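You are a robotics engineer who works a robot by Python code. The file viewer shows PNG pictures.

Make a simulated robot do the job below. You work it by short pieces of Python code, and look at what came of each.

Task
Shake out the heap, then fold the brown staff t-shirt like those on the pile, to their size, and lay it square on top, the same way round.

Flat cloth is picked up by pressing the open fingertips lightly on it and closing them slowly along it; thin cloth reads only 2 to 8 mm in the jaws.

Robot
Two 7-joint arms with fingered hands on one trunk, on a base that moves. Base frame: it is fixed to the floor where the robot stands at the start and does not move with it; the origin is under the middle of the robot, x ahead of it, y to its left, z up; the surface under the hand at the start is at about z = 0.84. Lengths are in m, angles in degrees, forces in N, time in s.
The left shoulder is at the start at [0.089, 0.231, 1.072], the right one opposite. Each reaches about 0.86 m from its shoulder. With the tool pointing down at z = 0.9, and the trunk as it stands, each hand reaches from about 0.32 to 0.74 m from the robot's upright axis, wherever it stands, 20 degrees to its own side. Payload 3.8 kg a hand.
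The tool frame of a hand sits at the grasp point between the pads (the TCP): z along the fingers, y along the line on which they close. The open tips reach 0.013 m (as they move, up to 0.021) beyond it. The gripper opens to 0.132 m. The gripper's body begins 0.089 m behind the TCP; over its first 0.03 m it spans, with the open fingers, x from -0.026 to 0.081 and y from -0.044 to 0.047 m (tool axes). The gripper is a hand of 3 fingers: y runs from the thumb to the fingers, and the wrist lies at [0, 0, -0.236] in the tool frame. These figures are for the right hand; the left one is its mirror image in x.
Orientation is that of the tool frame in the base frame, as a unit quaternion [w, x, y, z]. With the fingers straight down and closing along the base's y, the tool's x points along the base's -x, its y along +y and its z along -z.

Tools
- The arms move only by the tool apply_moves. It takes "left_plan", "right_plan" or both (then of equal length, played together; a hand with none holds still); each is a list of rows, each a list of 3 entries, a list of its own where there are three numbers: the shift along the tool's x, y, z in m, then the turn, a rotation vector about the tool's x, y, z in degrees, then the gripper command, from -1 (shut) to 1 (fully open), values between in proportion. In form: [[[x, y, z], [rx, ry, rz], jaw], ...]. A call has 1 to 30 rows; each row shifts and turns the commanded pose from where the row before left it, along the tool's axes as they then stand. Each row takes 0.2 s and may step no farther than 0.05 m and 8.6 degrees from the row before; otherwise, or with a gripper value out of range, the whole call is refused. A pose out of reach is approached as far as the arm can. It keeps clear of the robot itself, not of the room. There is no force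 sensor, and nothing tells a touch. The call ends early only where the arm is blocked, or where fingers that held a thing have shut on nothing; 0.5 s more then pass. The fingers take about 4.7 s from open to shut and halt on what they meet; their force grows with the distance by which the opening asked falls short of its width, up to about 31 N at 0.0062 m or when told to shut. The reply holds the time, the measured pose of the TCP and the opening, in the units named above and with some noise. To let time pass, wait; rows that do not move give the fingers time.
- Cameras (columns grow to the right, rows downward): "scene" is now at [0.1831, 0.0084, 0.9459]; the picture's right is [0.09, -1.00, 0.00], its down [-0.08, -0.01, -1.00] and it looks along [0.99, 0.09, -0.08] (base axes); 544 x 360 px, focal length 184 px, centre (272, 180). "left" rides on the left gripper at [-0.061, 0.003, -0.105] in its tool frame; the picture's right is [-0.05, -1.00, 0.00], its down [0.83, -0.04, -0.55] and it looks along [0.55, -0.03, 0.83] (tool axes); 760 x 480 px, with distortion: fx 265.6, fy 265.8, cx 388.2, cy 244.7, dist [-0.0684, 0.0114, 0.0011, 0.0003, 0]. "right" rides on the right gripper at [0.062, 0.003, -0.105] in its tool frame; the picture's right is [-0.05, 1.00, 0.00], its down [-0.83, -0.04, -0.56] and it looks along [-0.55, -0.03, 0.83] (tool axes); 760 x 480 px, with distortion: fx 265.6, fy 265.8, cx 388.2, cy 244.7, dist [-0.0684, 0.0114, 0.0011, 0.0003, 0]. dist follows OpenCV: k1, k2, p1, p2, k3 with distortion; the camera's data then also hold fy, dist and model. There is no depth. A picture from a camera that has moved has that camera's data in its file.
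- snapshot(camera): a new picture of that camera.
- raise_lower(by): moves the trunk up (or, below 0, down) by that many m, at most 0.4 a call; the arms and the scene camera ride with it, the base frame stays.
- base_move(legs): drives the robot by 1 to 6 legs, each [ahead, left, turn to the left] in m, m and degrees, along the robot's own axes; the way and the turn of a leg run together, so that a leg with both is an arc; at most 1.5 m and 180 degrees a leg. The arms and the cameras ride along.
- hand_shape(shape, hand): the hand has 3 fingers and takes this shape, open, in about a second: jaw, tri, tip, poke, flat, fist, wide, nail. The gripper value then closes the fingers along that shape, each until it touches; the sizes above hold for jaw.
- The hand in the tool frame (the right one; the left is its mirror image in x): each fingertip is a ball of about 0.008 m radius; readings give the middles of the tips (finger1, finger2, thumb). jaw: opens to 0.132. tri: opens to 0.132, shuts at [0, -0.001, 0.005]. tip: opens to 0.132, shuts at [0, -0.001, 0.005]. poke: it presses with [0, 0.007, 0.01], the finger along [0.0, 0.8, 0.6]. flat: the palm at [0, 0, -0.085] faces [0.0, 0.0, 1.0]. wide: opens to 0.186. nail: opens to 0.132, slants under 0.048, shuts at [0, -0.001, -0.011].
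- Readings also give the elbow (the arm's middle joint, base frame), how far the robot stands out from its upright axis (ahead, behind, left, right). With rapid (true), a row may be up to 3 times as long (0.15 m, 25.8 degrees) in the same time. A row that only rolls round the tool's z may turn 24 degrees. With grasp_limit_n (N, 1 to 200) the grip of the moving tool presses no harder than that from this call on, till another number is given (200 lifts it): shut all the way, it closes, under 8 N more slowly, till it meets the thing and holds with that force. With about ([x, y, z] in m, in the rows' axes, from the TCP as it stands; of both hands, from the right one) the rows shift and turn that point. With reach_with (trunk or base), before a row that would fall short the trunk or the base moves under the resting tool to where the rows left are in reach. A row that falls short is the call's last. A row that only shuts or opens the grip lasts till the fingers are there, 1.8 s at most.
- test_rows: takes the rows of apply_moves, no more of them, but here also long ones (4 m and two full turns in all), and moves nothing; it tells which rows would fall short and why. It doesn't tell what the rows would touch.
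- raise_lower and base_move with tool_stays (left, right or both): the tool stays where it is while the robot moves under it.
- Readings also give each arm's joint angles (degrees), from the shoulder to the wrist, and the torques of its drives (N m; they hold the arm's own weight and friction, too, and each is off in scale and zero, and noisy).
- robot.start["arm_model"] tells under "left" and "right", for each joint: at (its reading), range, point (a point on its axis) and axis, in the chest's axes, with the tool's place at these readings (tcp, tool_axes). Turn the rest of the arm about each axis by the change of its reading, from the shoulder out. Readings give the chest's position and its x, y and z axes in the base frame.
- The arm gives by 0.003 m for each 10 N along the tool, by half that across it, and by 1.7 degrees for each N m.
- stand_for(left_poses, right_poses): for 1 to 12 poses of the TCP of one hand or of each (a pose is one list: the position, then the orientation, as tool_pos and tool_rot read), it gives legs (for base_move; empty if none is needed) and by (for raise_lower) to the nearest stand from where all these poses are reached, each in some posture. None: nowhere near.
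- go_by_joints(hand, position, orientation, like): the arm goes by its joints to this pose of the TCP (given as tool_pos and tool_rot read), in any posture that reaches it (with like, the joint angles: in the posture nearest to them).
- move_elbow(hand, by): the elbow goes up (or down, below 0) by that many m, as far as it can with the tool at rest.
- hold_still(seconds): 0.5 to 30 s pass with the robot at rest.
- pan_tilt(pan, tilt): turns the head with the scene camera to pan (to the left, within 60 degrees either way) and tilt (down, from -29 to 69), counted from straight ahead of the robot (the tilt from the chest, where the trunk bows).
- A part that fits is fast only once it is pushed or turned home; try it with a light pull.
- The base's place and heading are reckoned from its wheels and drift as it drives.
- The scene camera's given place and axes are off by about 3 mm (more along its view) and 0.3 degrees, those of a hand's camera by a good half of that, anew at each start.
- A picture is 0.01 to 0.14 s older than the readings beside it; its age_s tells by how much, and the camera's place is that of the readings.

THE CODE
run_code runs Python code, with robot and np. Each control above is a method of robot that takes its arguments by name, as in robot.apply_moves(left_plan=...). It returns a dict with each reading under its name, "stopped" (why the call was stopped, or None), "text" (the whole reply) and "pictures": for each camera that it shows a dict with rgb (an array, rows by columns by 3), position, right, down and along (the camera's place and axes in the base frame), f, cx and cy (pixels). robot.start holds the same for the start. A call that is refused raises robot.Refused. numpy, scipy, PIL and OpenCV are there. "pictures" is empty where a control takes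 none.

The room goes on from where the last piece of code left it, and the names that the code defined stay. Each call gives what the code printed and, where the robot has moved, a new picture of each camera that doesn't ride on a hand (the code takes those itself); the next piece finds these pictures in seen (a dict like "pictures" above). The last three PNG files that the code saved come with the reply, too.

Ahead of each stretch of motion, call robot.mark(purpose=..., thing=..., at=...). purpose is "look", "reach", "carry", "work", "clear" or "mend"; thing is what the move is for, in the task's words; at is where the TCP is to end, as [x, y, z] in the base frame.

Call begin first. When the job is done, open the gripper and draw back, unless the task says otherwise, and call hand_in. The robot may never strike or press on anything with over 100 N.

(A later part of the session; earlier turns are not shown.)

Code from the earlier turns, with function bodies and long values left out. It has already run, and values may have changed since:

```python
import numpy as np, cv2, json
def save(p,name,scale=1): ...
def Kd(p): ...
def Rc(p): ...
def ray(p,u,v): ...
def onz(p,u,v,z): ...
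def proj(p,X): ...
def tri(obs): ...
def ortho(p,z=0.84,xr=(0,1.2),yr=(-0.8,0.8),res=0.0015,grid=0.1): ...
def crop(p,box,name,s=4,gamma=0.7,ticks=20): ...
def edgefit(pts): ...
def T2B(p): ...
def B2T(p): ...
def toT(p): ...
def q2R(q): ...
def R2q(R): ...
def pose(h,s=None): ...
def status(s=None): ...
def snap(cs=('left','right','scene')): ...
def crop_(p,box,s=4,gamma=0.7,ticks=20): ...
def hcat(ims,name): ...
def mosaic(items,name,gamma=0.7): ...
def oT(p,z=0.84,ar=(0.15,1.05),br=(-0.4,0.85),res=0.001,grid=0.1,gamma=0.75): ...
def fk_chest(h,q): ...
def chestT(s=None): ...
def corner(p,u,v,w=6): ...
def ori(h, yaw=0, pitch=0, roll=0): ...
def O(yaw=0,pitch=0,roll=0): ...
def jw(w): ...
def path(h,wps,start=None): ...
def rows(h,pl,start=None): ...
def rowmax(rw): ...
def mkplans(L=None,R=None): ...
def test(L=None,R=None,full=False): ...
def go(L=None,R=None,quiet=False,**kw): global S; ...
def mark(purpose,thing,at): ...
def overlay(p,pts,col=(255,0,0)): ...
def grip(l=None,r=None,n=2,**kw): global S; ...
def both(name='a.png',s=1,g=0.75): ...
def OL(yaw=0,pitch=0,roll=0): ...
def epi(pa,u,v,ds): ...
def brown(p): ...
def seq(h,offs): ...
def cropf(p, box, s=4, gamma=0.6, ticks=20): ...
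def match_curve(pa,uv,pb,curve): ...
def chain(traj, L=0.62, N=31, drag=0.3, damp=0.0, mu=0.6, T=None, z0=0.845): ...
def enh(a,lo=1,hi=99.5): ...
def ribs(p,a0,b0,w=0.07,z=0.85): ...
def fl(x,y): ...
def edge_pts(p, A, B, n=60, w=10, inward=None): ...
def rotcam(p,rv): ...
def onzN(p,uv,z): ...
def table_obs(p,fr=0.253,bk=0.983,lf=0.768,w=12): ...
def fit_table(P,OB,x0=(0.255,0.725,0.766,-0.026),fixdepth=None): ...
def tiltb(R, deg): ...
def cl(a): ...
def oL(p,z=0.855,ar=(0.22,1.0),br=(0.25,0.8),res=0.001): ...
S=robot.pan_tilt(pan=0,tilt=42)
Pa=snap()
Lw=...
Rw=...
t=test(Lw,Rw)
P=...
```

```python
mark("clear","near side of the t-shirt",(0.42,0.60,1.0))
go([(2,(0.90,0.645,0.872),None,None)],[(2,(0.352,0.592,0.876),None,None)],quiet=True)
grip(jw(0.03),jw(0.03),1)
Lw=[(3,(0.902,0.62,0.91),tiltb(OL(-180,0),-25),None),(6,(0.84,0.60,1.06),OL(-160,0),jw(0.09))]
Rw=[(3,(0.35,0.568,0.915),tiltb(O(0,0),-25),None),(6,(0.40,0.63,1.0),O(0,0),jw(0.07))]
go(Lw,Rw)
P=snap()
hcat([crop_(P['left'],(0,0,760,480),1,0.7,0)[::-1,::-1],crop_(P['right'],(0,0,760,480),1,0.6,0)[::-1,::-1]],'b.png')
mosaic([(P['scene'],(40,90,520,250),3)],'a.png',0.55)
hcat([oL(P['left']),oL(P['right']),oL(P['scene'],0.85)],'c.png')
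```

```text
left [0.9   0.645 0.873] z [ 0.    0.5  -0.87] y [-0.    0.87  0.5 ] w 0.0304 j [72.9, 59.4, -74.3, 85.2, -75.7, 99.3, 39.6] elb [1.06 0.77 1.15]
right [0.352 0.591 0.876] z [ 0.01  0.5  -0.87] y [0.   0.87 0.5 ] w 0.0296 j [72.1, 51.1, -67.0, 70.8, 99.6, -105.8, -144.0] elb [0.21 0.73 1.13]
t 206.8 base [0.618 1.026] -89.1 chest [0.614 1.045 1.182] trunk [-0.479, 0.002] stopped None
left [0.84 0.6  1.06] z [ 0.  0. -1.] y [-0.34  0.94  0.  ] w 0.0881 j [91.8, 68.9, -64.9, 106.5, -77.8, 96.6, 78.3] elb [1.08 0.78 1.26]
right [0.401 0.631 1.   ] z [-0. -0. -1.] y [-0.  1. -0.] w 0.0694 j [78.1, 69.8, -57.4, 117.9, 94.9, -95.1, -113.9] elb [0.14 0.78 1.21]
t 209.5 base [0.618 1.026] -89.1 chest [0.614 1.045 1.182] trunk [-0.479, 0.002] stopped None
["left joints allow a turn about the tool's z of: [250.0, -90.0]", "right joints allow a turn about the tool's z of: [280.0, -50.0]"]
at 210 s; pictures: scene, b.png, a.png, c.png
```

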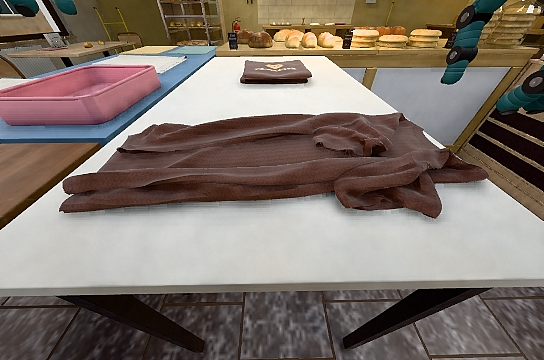

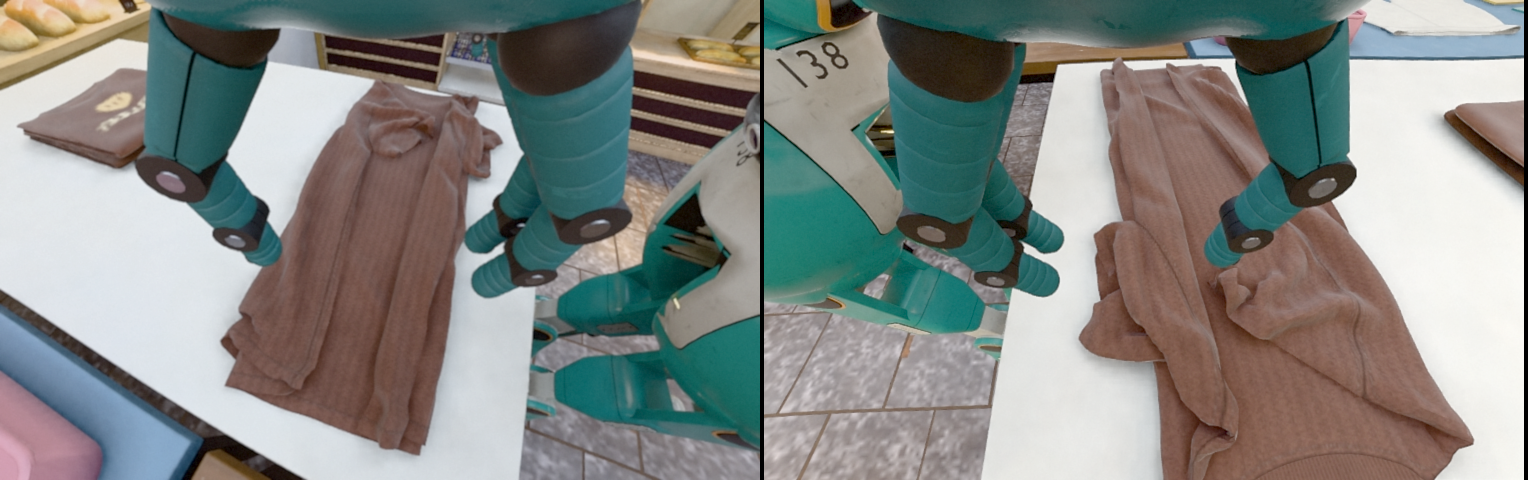

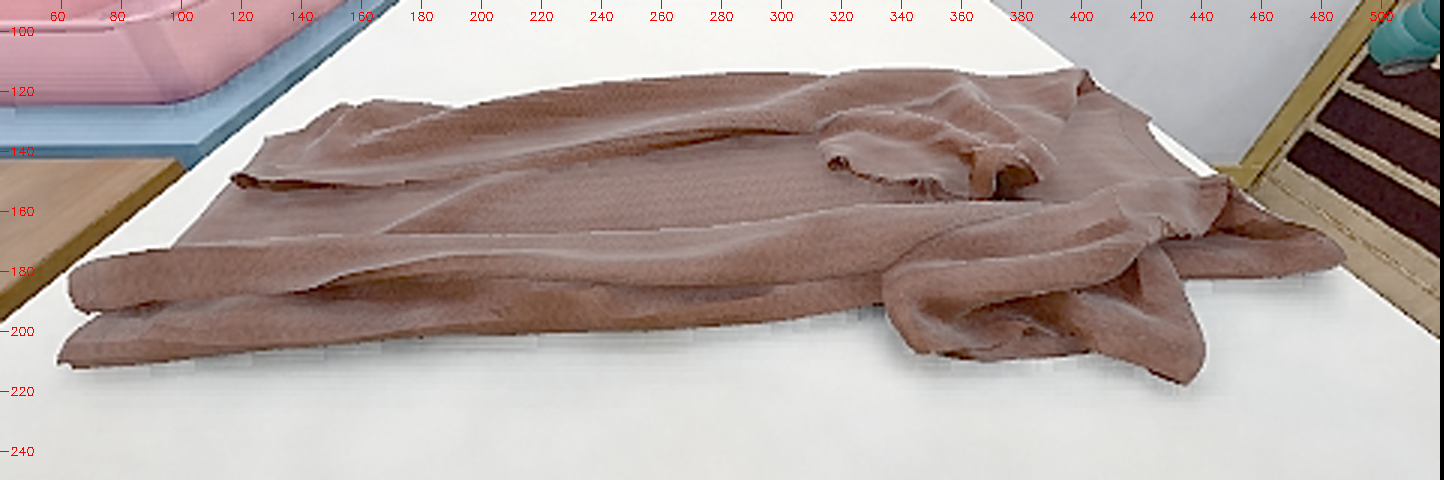

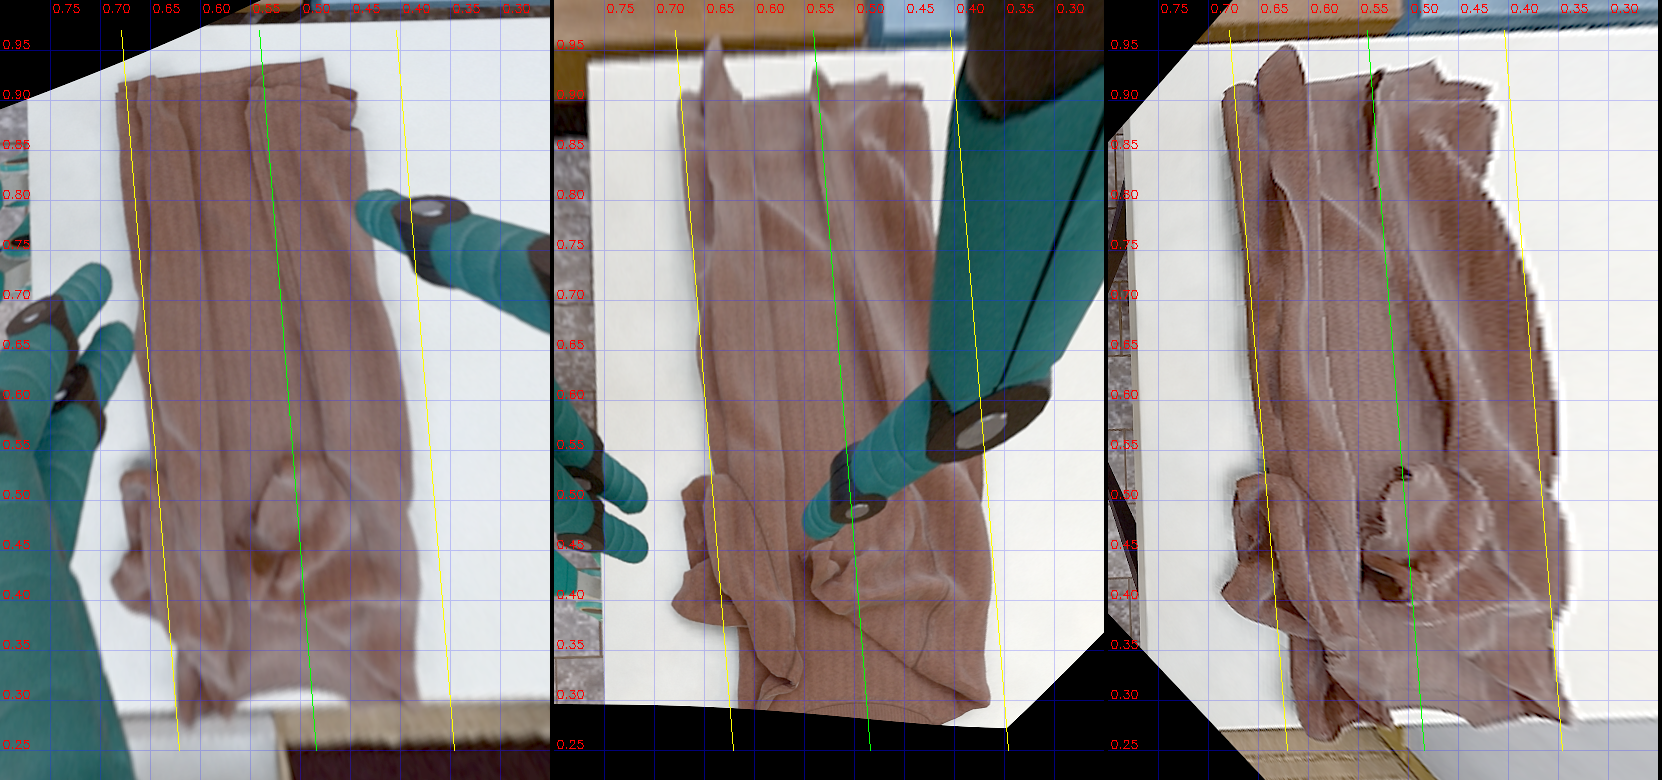

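```python
Ps=P
hcat([enh(cropf(P['right'],(170,20,460,280),5,1))],'a.png')
hcat([enh(crop_(P['scene'],(300,105,500,230),7,1))],'b.png')
print('tip',tri([(P['right'],442,142),(P['scene'],436,217)]))
print('under',tri([(P['right'],428,243),(P['scene'],345,207)]))
print('sh corner',tri([(P['right'],289,42),(P['scene'],447,150)]))
print('lump',tri([(P['right'],288,205),(P['scene'],368,139)]))
```

```text
tip (array([0.399, 0.682, 0.845]), [0.00011478879177262591, 0.00011478879177285853])
under (array([0.515, 0.671, 0.845]), [0.0033727073842977286, 0.0033727073842977546])
sh corner (array([0.318, 0.562, 0.873]), [0.0024966410542170544, 0.0024966410542169837])
lump (array([0.444, 0.532, 0.876]), [0.002039517941631928, 0.0020395179416319536])
at 210 s; pictures: a.png, b.png
```

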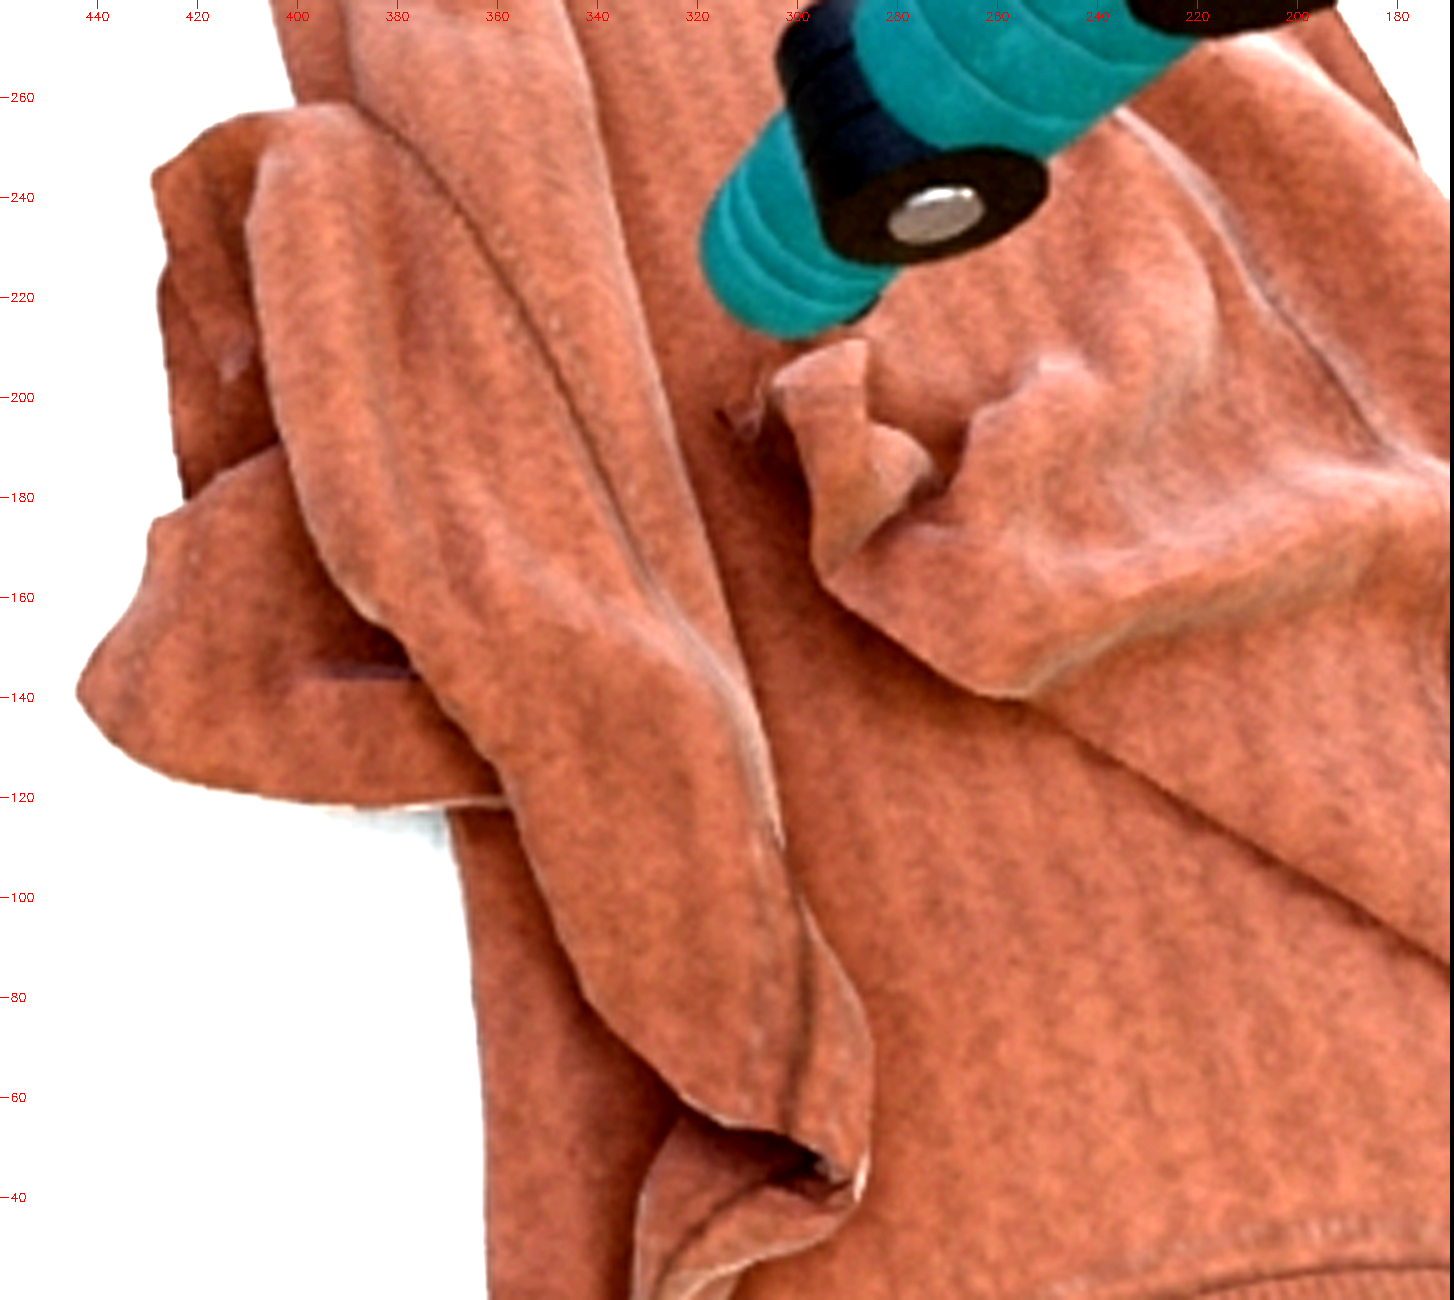

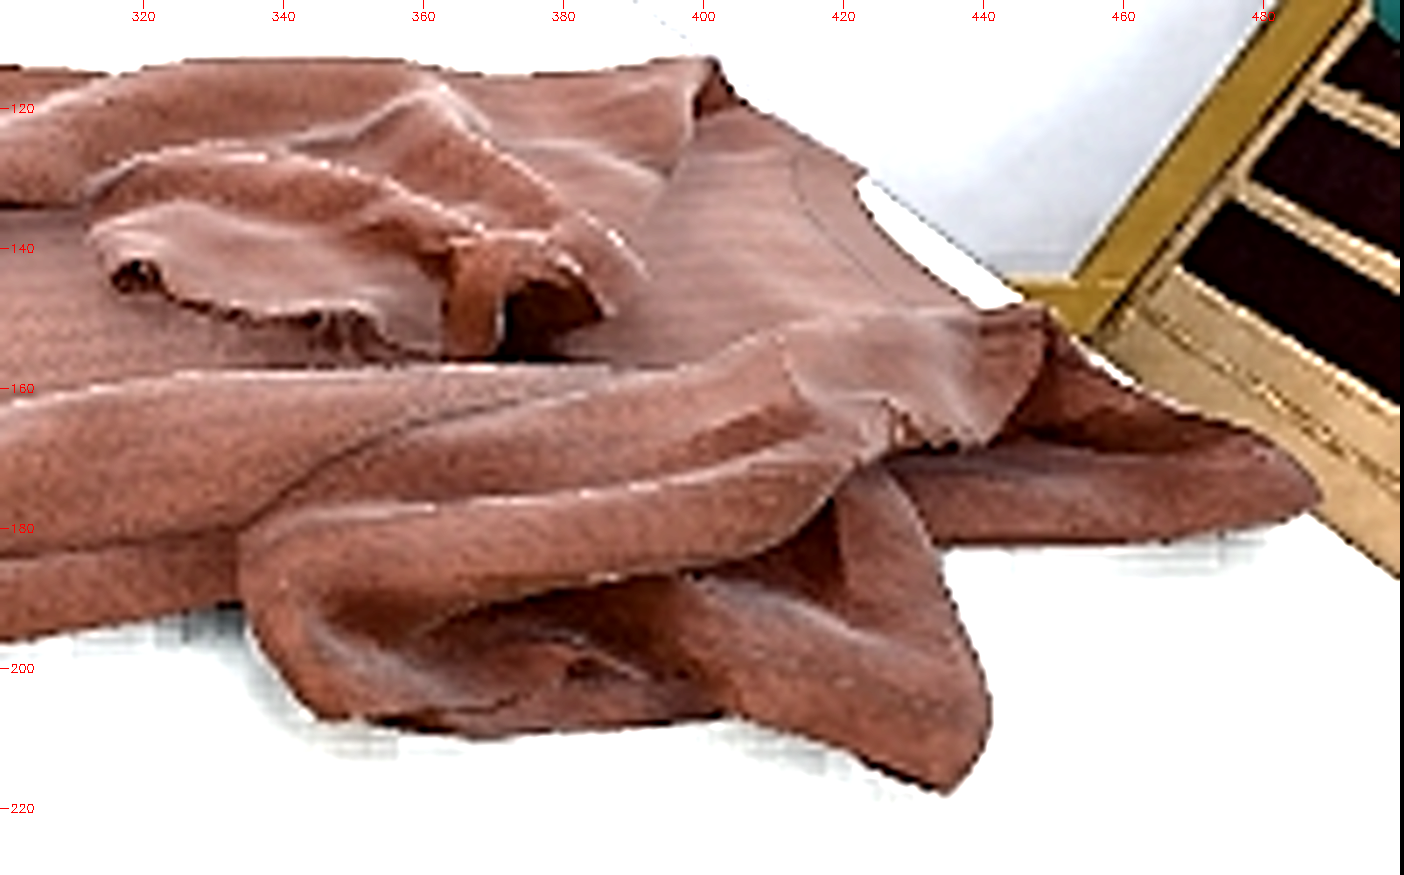

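```python
Rw=[(8,(0.44,0.525,0.925),O(-55,0),jw(0.04))]
t=test(None,Rw+[(3,(0.44,0.525,0.87),None,None),(4,(0.48,0.57,0.88),None,None)])
if 'every row is in reach' in t:
    mark("reach","far sleeve",(0.44,0.525,0.925))
    go(None,Rw)
    P=snap()
    hcat([enh(cropf(P['right'],(250,80,530,340),4,1))],'a.png')
```

```text
right 15 (np.float64(0.0239), np.float64(6.9))
every row is in reach
right fingertips at the last pose, as now bent (base frame): [[0.686, 0.388, 0.876], [0.692, 0.365, 0.875], [0.606, 0.355, 0.877]]
left [0.84 0.6  1.06] z [ 0.  0. -1.] y [-0.34  0.94  0.  ] w 0.0881 j [91.9, 69.0, -64.8, 106.6, -77.8, 96.7, 78.3] elb [1.08 0.78 1.26]
right [0.44  0.525 0.926] z [ 0.  0. -1.] y [0.82 0.57 0.  ] w 0.0402 j [78.6, 52.0, -64.7, 90.3, 84.9, -90.4, -70.2] elb [0.21 0.72 1.16]
t 211.6 base [0.618 1.026] -89.1 chest [0.614 1.045 1.182] trunk [-0.479, 0.002] stopped None
["right joints allow a turn about the tool's z of: [240.0, -100.0]"]
at 212 s; pictures: scene, a.png
```

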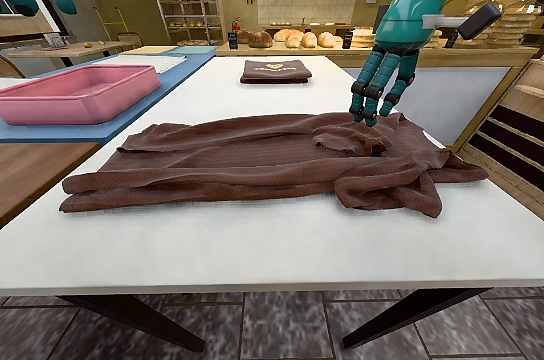

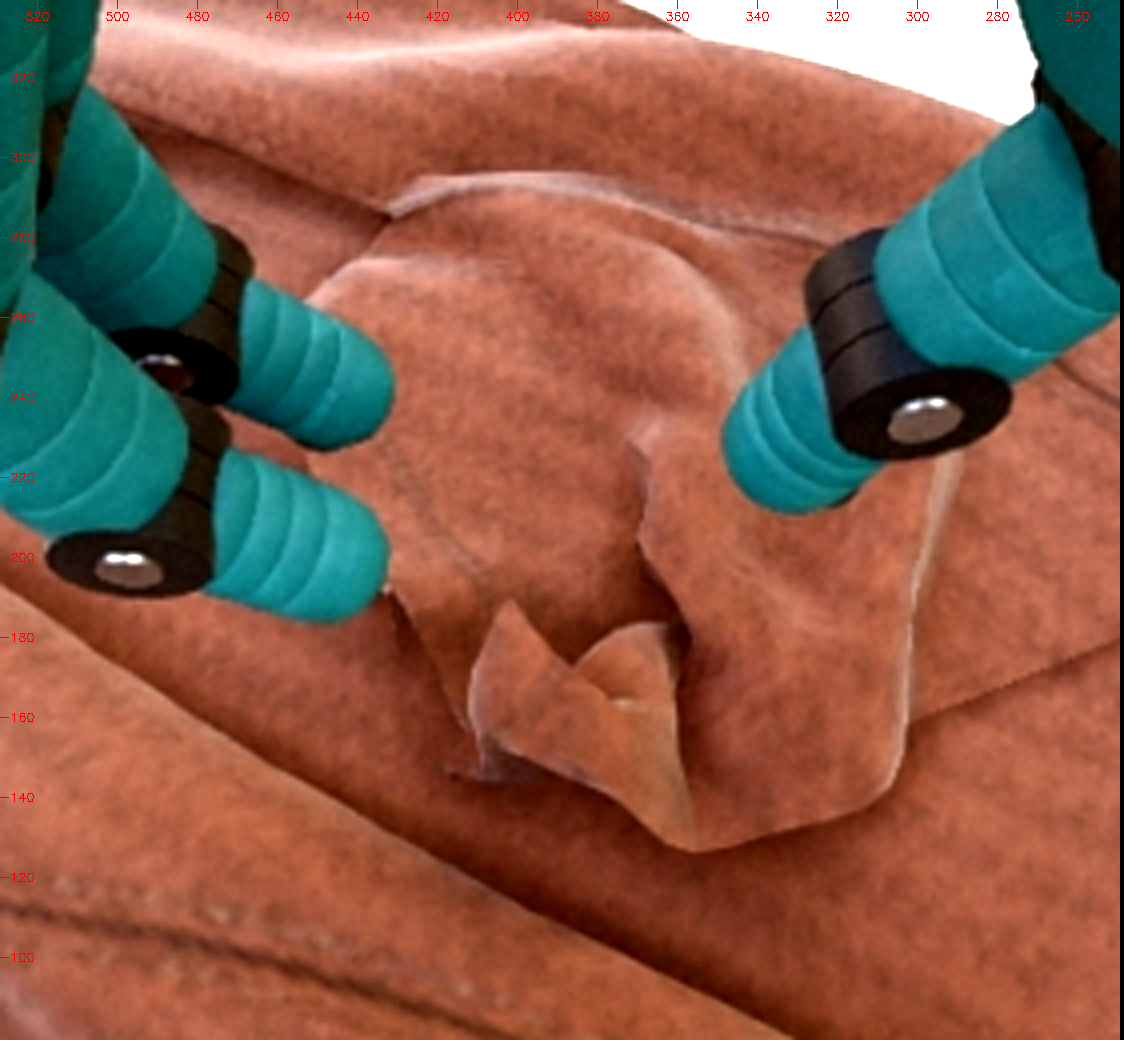

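```python
for a_,b_ in [((401,189),(286,211)),((411,163),(305,203)),((356,127),(295,163)),((305,143),(254,140)),((364,183),(273,185)),((417,146),(316,197)),((368,232),(250,207))]:
    X,e=tri([(P['right'],*a_),(Ps['right'],*b_)]); print(a_,X.round(3),round(e[0],4))
```

```text
(401, 189) [0.447 0.532 0.879] 0.0006
(411, 163) [0.448 0.544 0.859] 0.0011
(356, 127) [0.407 0.545 0.861] 0.0004
(305, 143) [0.384 0.52  0.869] 0.0031
(364, 183) [0.429 0.515 0.855] 0.0007
(417, 146) [0.448 0.553 0.846] 0.0007
(368, 232) [0.449 0.486 0.86 ] 0.0012
at 212 s; pictures: none, as the robot has not moved
```

```python
Rw=[(7,(0.403,0.668,0.91),O(-10,0),jw(0.034)),(3,(0.403,0.668,0.854),None,None)]
t=test(None,Rw+[(4,(0.42,0.64,0.98),None,None),(4,(0.45,0.52,0.98),tiltb(O(-10,0),-10),None),(4,(0.455,0.45,0.89),tiltb(O(-10,0),-10),None)])
if 'every row is in reach' in t:
    mark("reach","near sleeve",(0.403,0.668,0.854))
    go(None,Rw)
    Pa=snap(('right',))
    grip(r=-1,n=2); print(S['right_fingertips'])
    P=snap()
    hcat([cropf(Pa['right'],(280,120,500,330),3),cropf(P['right'],(280,120,500,330),3)],'c.png')
```

```text
right 22 (np.float64(0.0446), np.float64(6.4))
every row is in reach
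right fingertips at the last pose, as now bent (base frame): [[0.588, 0.293, 0.89], [0.608, 0.281, 0.89], [0.57, 0.238, 0.881]]
left [0.84  0.6   1.059] z [ 0.  0. -1.] y [-0.34  0.94  0.  ] w 0.0881 j [91.7, 68.9, -64.9, 106.5, -77.8, 96.6, 78.2] elb [1.08 0.78 1.26]
right [0.402 0.667 0.856] z [-0.01 -0.01 -1.  ] y [ 0.17  0.98 -0.01] w 0.0335 j [64.3, 66.8, -68.2, 123.4, 75.4, -81.7, -98.5] elb [0.13 0.79 1.14]
t 214.1 base [0.618 1.026] -89.1 chest [0.614 1.045 1.182] trunk [-0.479, 0.002] stopped None
["right joints allow a turn about the tool's z of: [280.0, -70.0]"]
left [0.84  0.6   1.059] z [ 0.  0. -1.] y [-0.34  0.94  0.  ] w 0.0881 j [91.8, 68.9, -64.9, 106.5, -77.8, 96.6, 78.2] elb [1.08 0.78 1.26]
right [0.403 0.667 0.856] z [-0.   -0.01 -1.  ] y [ 0.17  0.99 -0.01] w 0.0 j [64.4, 66.8, -68.1, 123.4, 75.4, -81.7, -98.5] elb [0.13 0.79 1.14]
t 216.4 base [0.618 1.026] -89.1 chest [0.614 1.045 1.182] trunk [-0.479, 0.002] stopped None
[[0.0111, 0.0025, 0.0053], [-0.0109, 0.0025, 0.0052], [0.0005, -0.0094, 0.0033]]
at 217 s; pictures: scene, c.png
```

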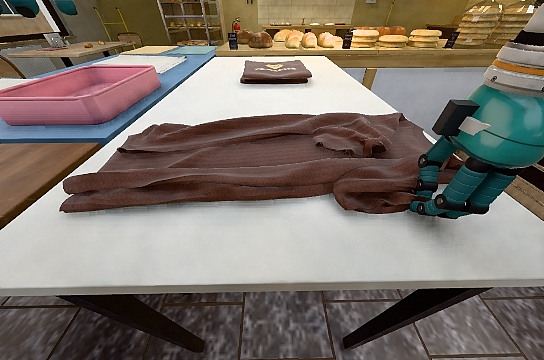

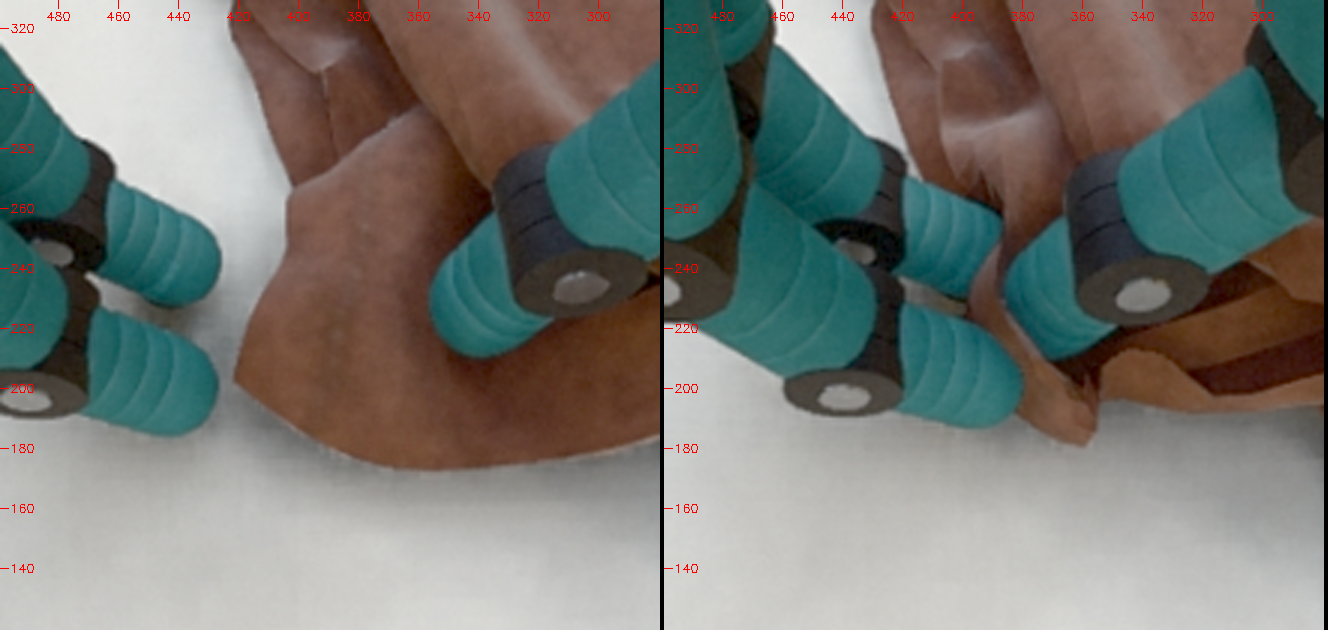

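```python
mark("work","fold in the near sleeve",(0.435,0.56,0.975))
go(None,[(3,(0.412,0.66,0.92),None,None),(4,(0.435,0.575,0.975),tiltb(O(-10,0),-8),None)])
P=snap()
mosaic([(P['scene'],(260,60,520,240),5)],'a.png',0.55)
hcat([crop_(P['left'],(0,0,760,480),1,0.7,0)[::-1,::-1],crop_(P['right'],(0,0,760,480),1,0.6,0)[::-1,::-1]],'b.png')
```

```text
left [0.84 0.6  1.06] z [ 0.  0. -1.] y [-0.34  0.94  0.  ] w 0.0881 j [91.8, 68.9, -64.9, 106.5, -77.8, 96.6, 78.2] elb [1.08 0.78 1.26]
right [0.434 0.575 0.973] z [ 0.    0.15 -0.99] y [0.17 0.97 0.15] w 0.0 j [81.2, 55.6, -62.4, 94.9, 96.0, -98.7, -112.3] elb [0.2  0.73 1.18]
t 218.5 base [0.618 1.026] -89.1 chest [0.614 1.045 1.182] trunk [-0.479, 0.002] stopped None
["right joints allow a turn about the tool's z of: [280.0, -60.0]"]
at 219 s; pictures: scene, a.png, b.png
```

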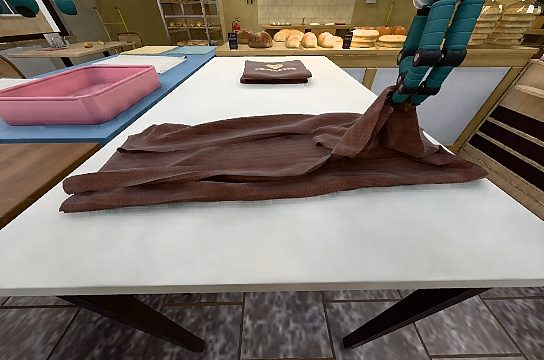

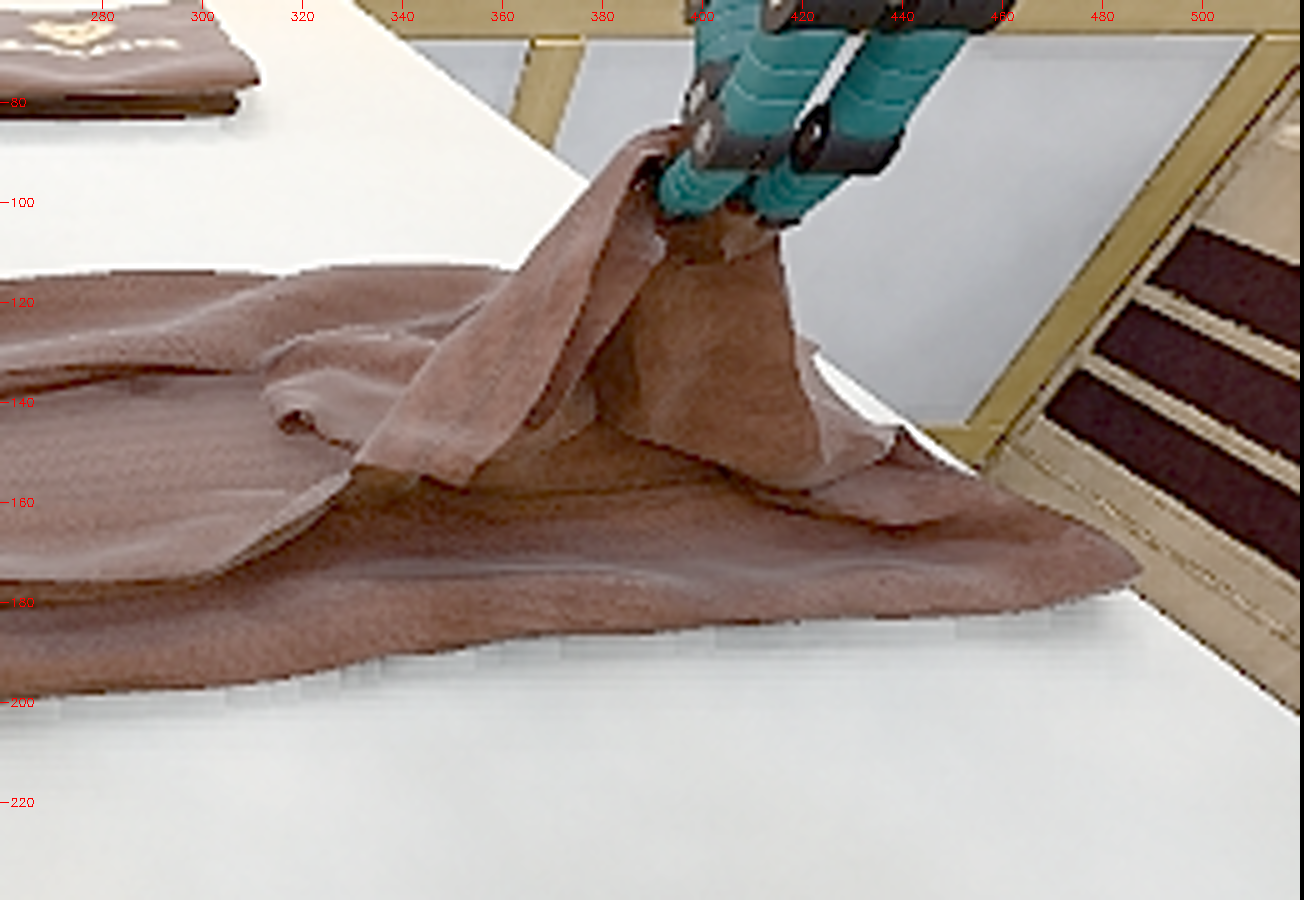

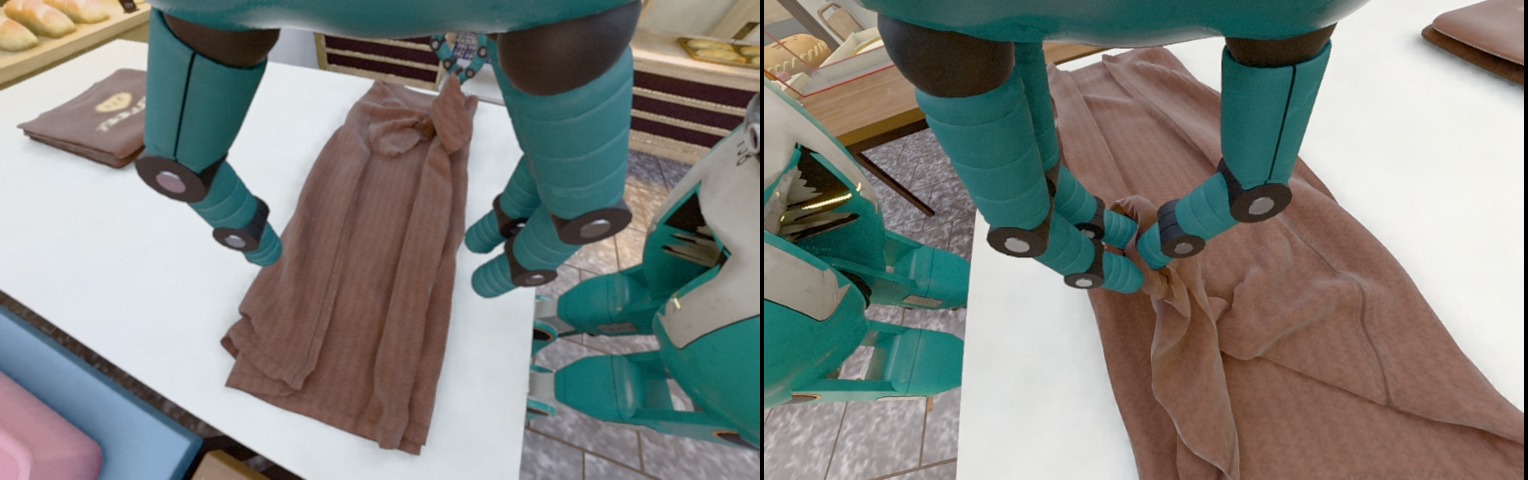

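```python
mark("work","fold in the near sleeve",(0.48,0.46,0.888))
go(None,[(4,(0.465,0.505,0.945),tiltb(O(5,0),-15),None),(3,(0.482,0.458,0.888),tiltb(O(20,0),-25),None)])
P=snap()
mosaic([(P['scene'],(260,60,520,240),4)],'a.png',0.55)
hcat([crop_(P['left'],(0,0,760,480),1,0.7,0)[::-1,::-1],crop_(P['right'],(0,0,760,480),1,0.6,0)[::-1,::-1]],'b.png')
```

```text
left [0.84 0.6  1.06] z [ 0.  0. -1.] y [-0.34  0.94  0.  ] w 0.0881 j [91.8, 68.9, -64.9, 106.5, -77.8, 96.6, 78.2] elb [1.08 0.78 1.26]
right [0.476 0.475 0.912] z [ 0.    0.36 -0.93] y [-0.25  0.9   0.35] w 0.0 j [89.8, 19.9, -68.3, 22.6, 91.4, -105.0, -172.9] elb [0.4  0.68 1.16]
t 221.0 base [0.618 1.026] -89.1 chest [0.613 1.045 1.182] trunk [-0.479, 0.002] stopped None
['right hand out of reach, approached as far as the arm can: row 6 (row 6: joint 7 at its end (1 is at the shoulder); short by 0.003 m and 1.0 degrees)', "right joints allow a turn about the tool's z of: [340.0, 0.0]"]
at 221 s; pictures: scene, a.png, b.png
```

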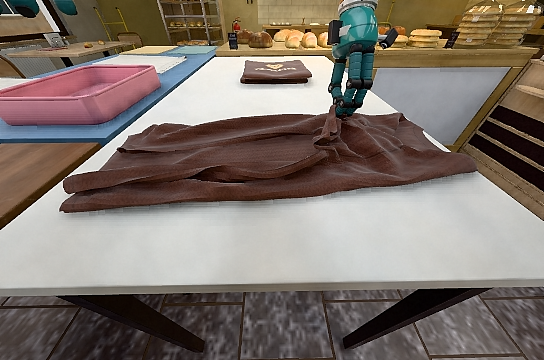

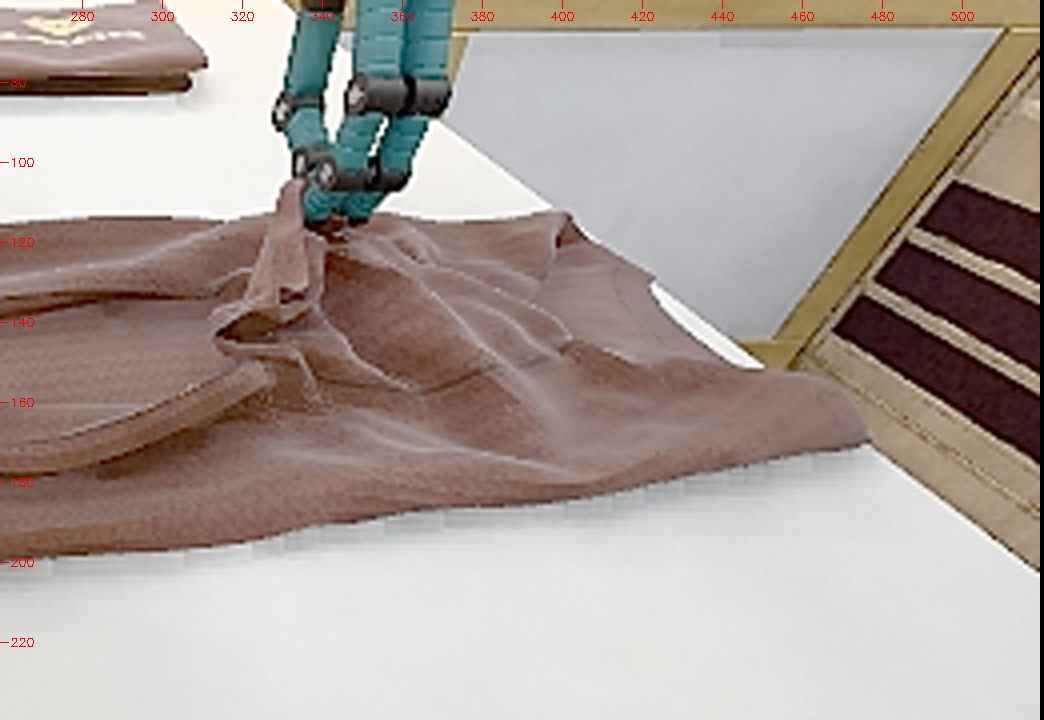

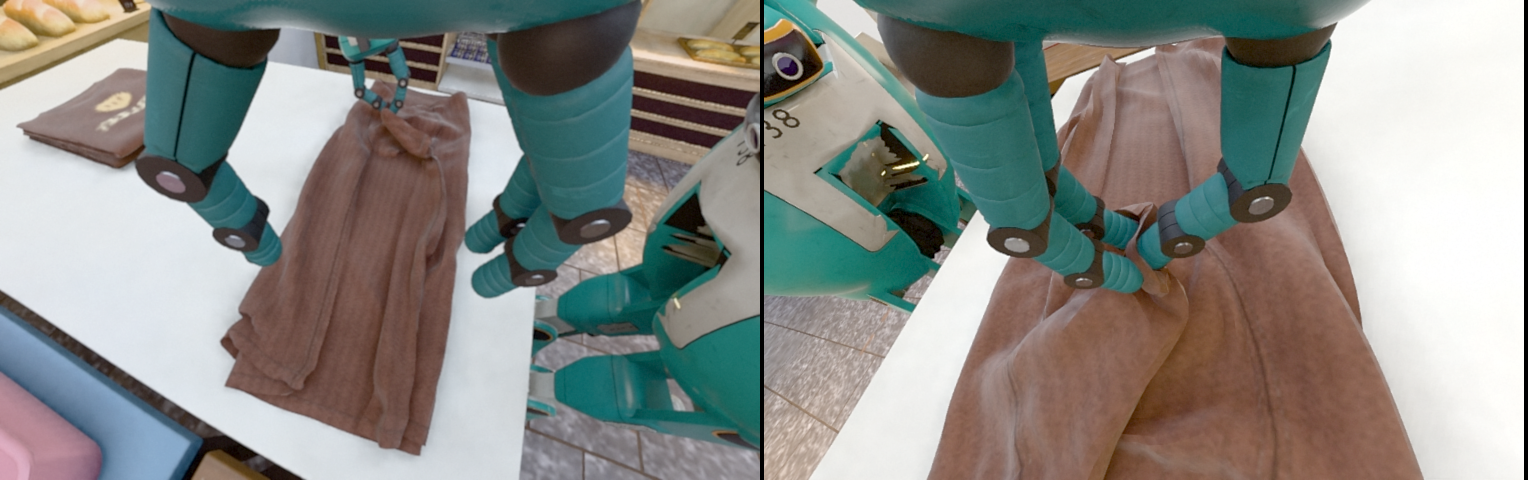

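```python
sc=rotcam(P['scene'],np.radians([0.03,0.15,0.0]))
print([onz(sc,u,v,0.846).round(3)[:2] for u,v in [(477,171),(450,176),(430,180),(400,185),(380,186.5),(330,191),(280,198),(200,201),(60,211)]])
print([onz(sc,u,v,0.848).round(3)[:2] for u,v in [(423,129),(402,113)]])
hcat([oL(P['left'],0.852),oL(P['right'],0.852),oL(sc,0.847)],'c.png')
```

```text
[array([0.265, 0.583]), array([0.321, 0.597]), array([0.361, 0.608]), array([0.417, 0.621]), array([0.45 , 0.625]), array([0.531, 0.637]), array([0.608, 0.653]), array([0.724, 0.661]), array([0.911, 0.682])]
[array([0.269, 0.429]), array([0.271, 0.335])]
at 221 s; pictures: c.png
```

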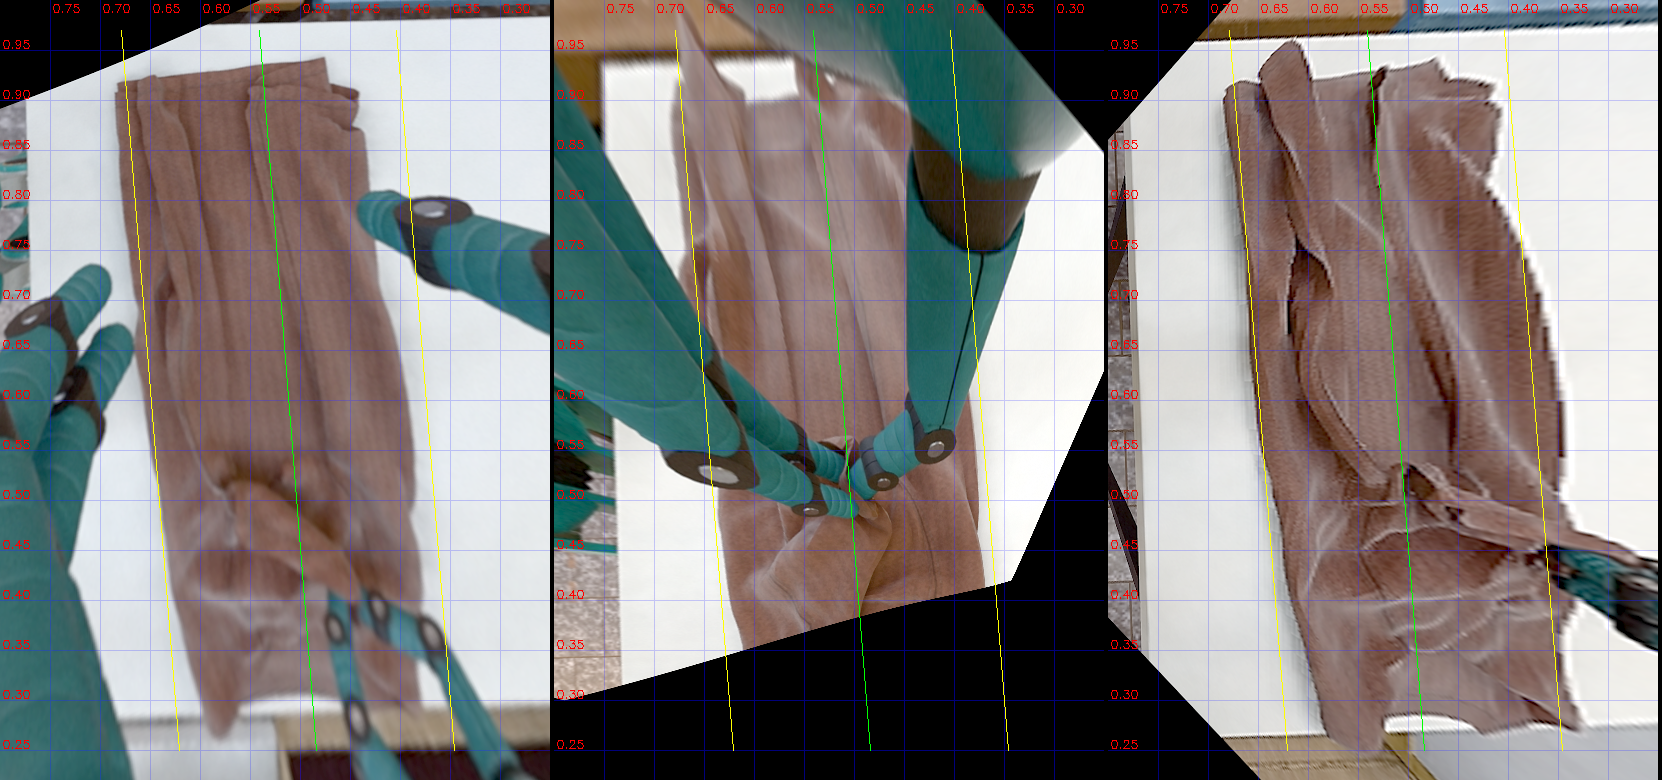

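```python
Rw=[(4,(0.44,0.57,0.99),tiltb(O(-5,0),-5),None),(5,(0.41,0.70,1.0),tiltb(O(-10,0),10),None)]
t=test(None,Rw)
if 'every row is in reach' in t:
    mark("mend","near sleeve",(0.41,0.70,1.0))
    go(None,Rw)
    P=snap()
    mosaic([(P['scene'],(260,40,544,240),4)],'a.png',0.55)
    hcat([crop_(P['left'],(0,0,760,480),1,0.7,0)[::-1,::-1],crop_(P['right'],(0,0,760,480),1,0.6,0)[::-1,::-1]],'b.png')
```

```text
right 9 (np.float64(0.0367), np.float64(6.3))
every row is in reach
right fingertips at the last pose, as now bent (base frame): [[0.62, 0.519, 0.994], [0.641, 0.507, 0.995], [0.625, 0.504, 0.998]]
left [0.841 0.599 1.059] z [ 0.  0. -1.] y [-0.34  0.94  0.  ] w 0.0881 j [91.8, 68.9, -64.9, 106.5, -77.8, 96.6, 78.2] elb [1.08 0.78 1.26]
right [0.41 0.7  1.  ] z [-0.   -0.17 -0.99] y [ 0.17  0.97 -0.17] w 0.0 j [72.9, 74.9, -51.0, 140.8, 88.4, -93.2, -87.6] elb [0.12 0.8  1.21]
t 224.0 base [0.618 1.026] -89.1 chest [0.614 1.044 1.182] trunk [-0.479, 0.002] stopped None
["right joints allow a turn about the tool's z of: [260.0, -80.0]"]
at 225 s; pictures: scene, a.png, b.png
```

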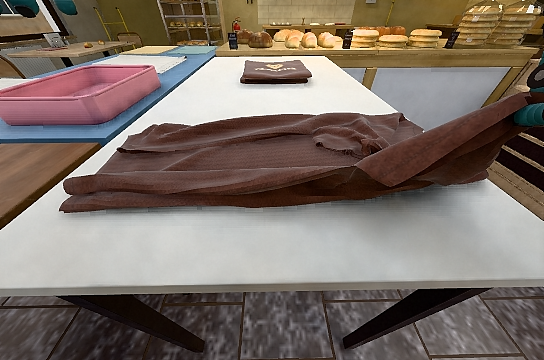

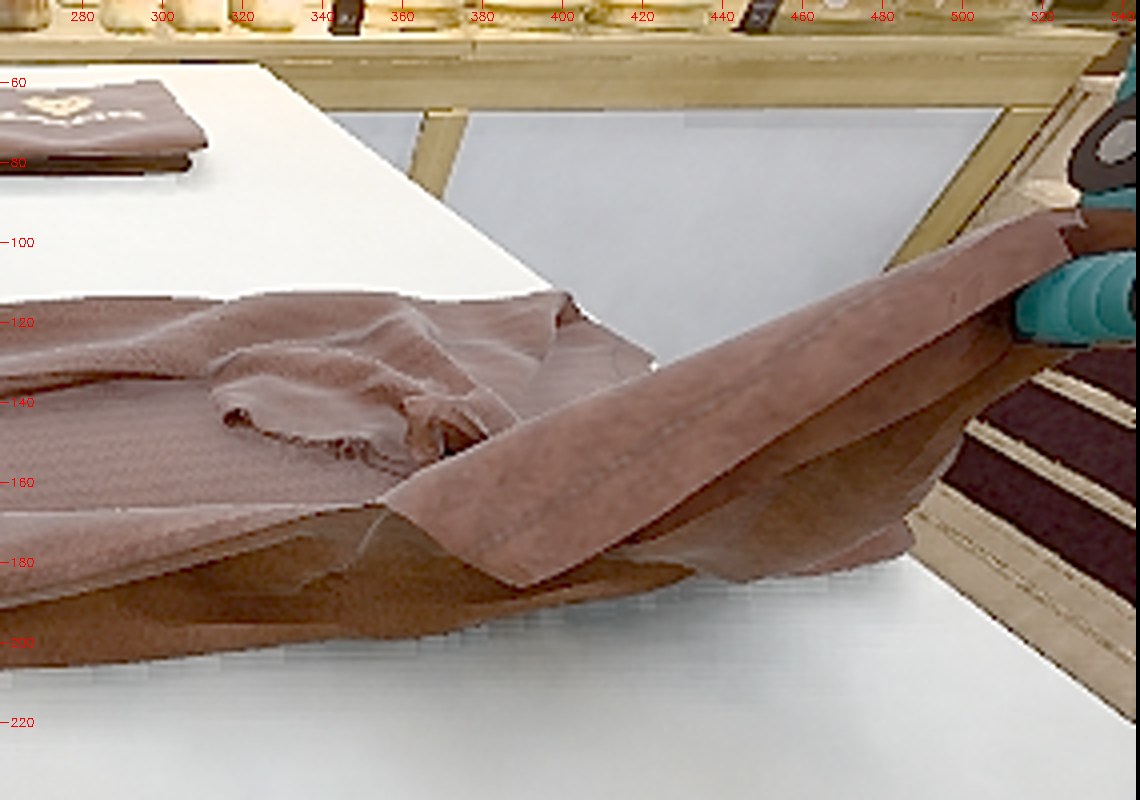

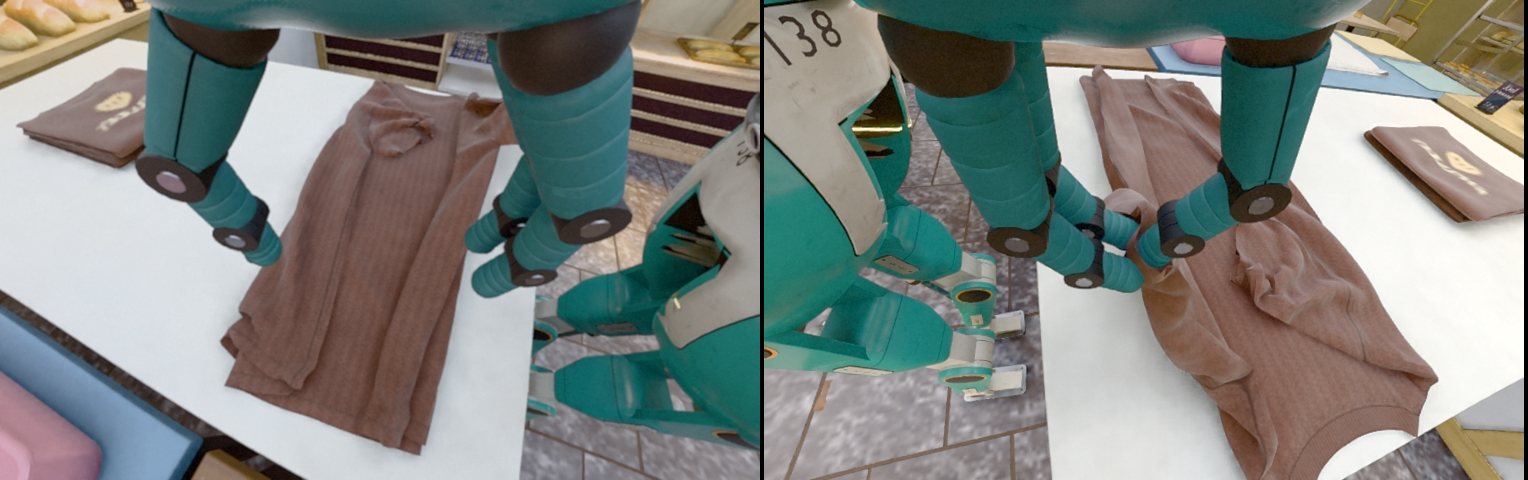

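```python
Rw=[(3,(0.455,0.705,1.015),tiltb(O(-10,0),0),None)]
t=test(None,Rw)
if 'every row is in reach' in t:
    mark("mend","near sleeve",(0.455,0.705,1.015))
    go(None,Rw)
    P=snap()
    mosaic([(P['scene'],(260,40,544,240),4)],'a.png',0.55)
    hcat([crop_(P['left'],(0,0,760,480),1,0.7,0)[::-1,::-1],crop_(P['right'],(0,0,760,480),1,0.6,0)[::-1,::-1]],'b.png')
```

```text
right 3 (np.float64(0.0158), np.float64(3.3))
every row is in reach
right fingertips at the last pose, as now bent (base frame): [[0.664, 0.51, 1.01], [0.685, 0.498, 1.011], [0.668, 0.493, 1.013]]
left [0.84 0.6  1.06] z [ 0.  0. -1.] y [-0.34  0.94  0.  ] w 0.0881 j [91.8, 68.9, -64.9, 106.5, -77.8, 96.6, 78.2] elb [1.08 0.78 1.26]
right [0.455 0.705 1.016] z [ 0. -0. -1.] y [ 0.18  0.98 -0.  ] w 0.0 j [79.4, 64.0, -52.7, 131.6, 98.4, -98.7, -84.0] elb [0.16 0.76 1.2 ]
t 225.7 base [0.618 1.026] -89.1 chest [0.614 1.045 1.182] trunk [-0.479, 0.002] stopped None
["right joints allow a turn about the tool's z of: [260.0, -90.0]"]
at 226 s; pictures: scene, a.png, b.png
```

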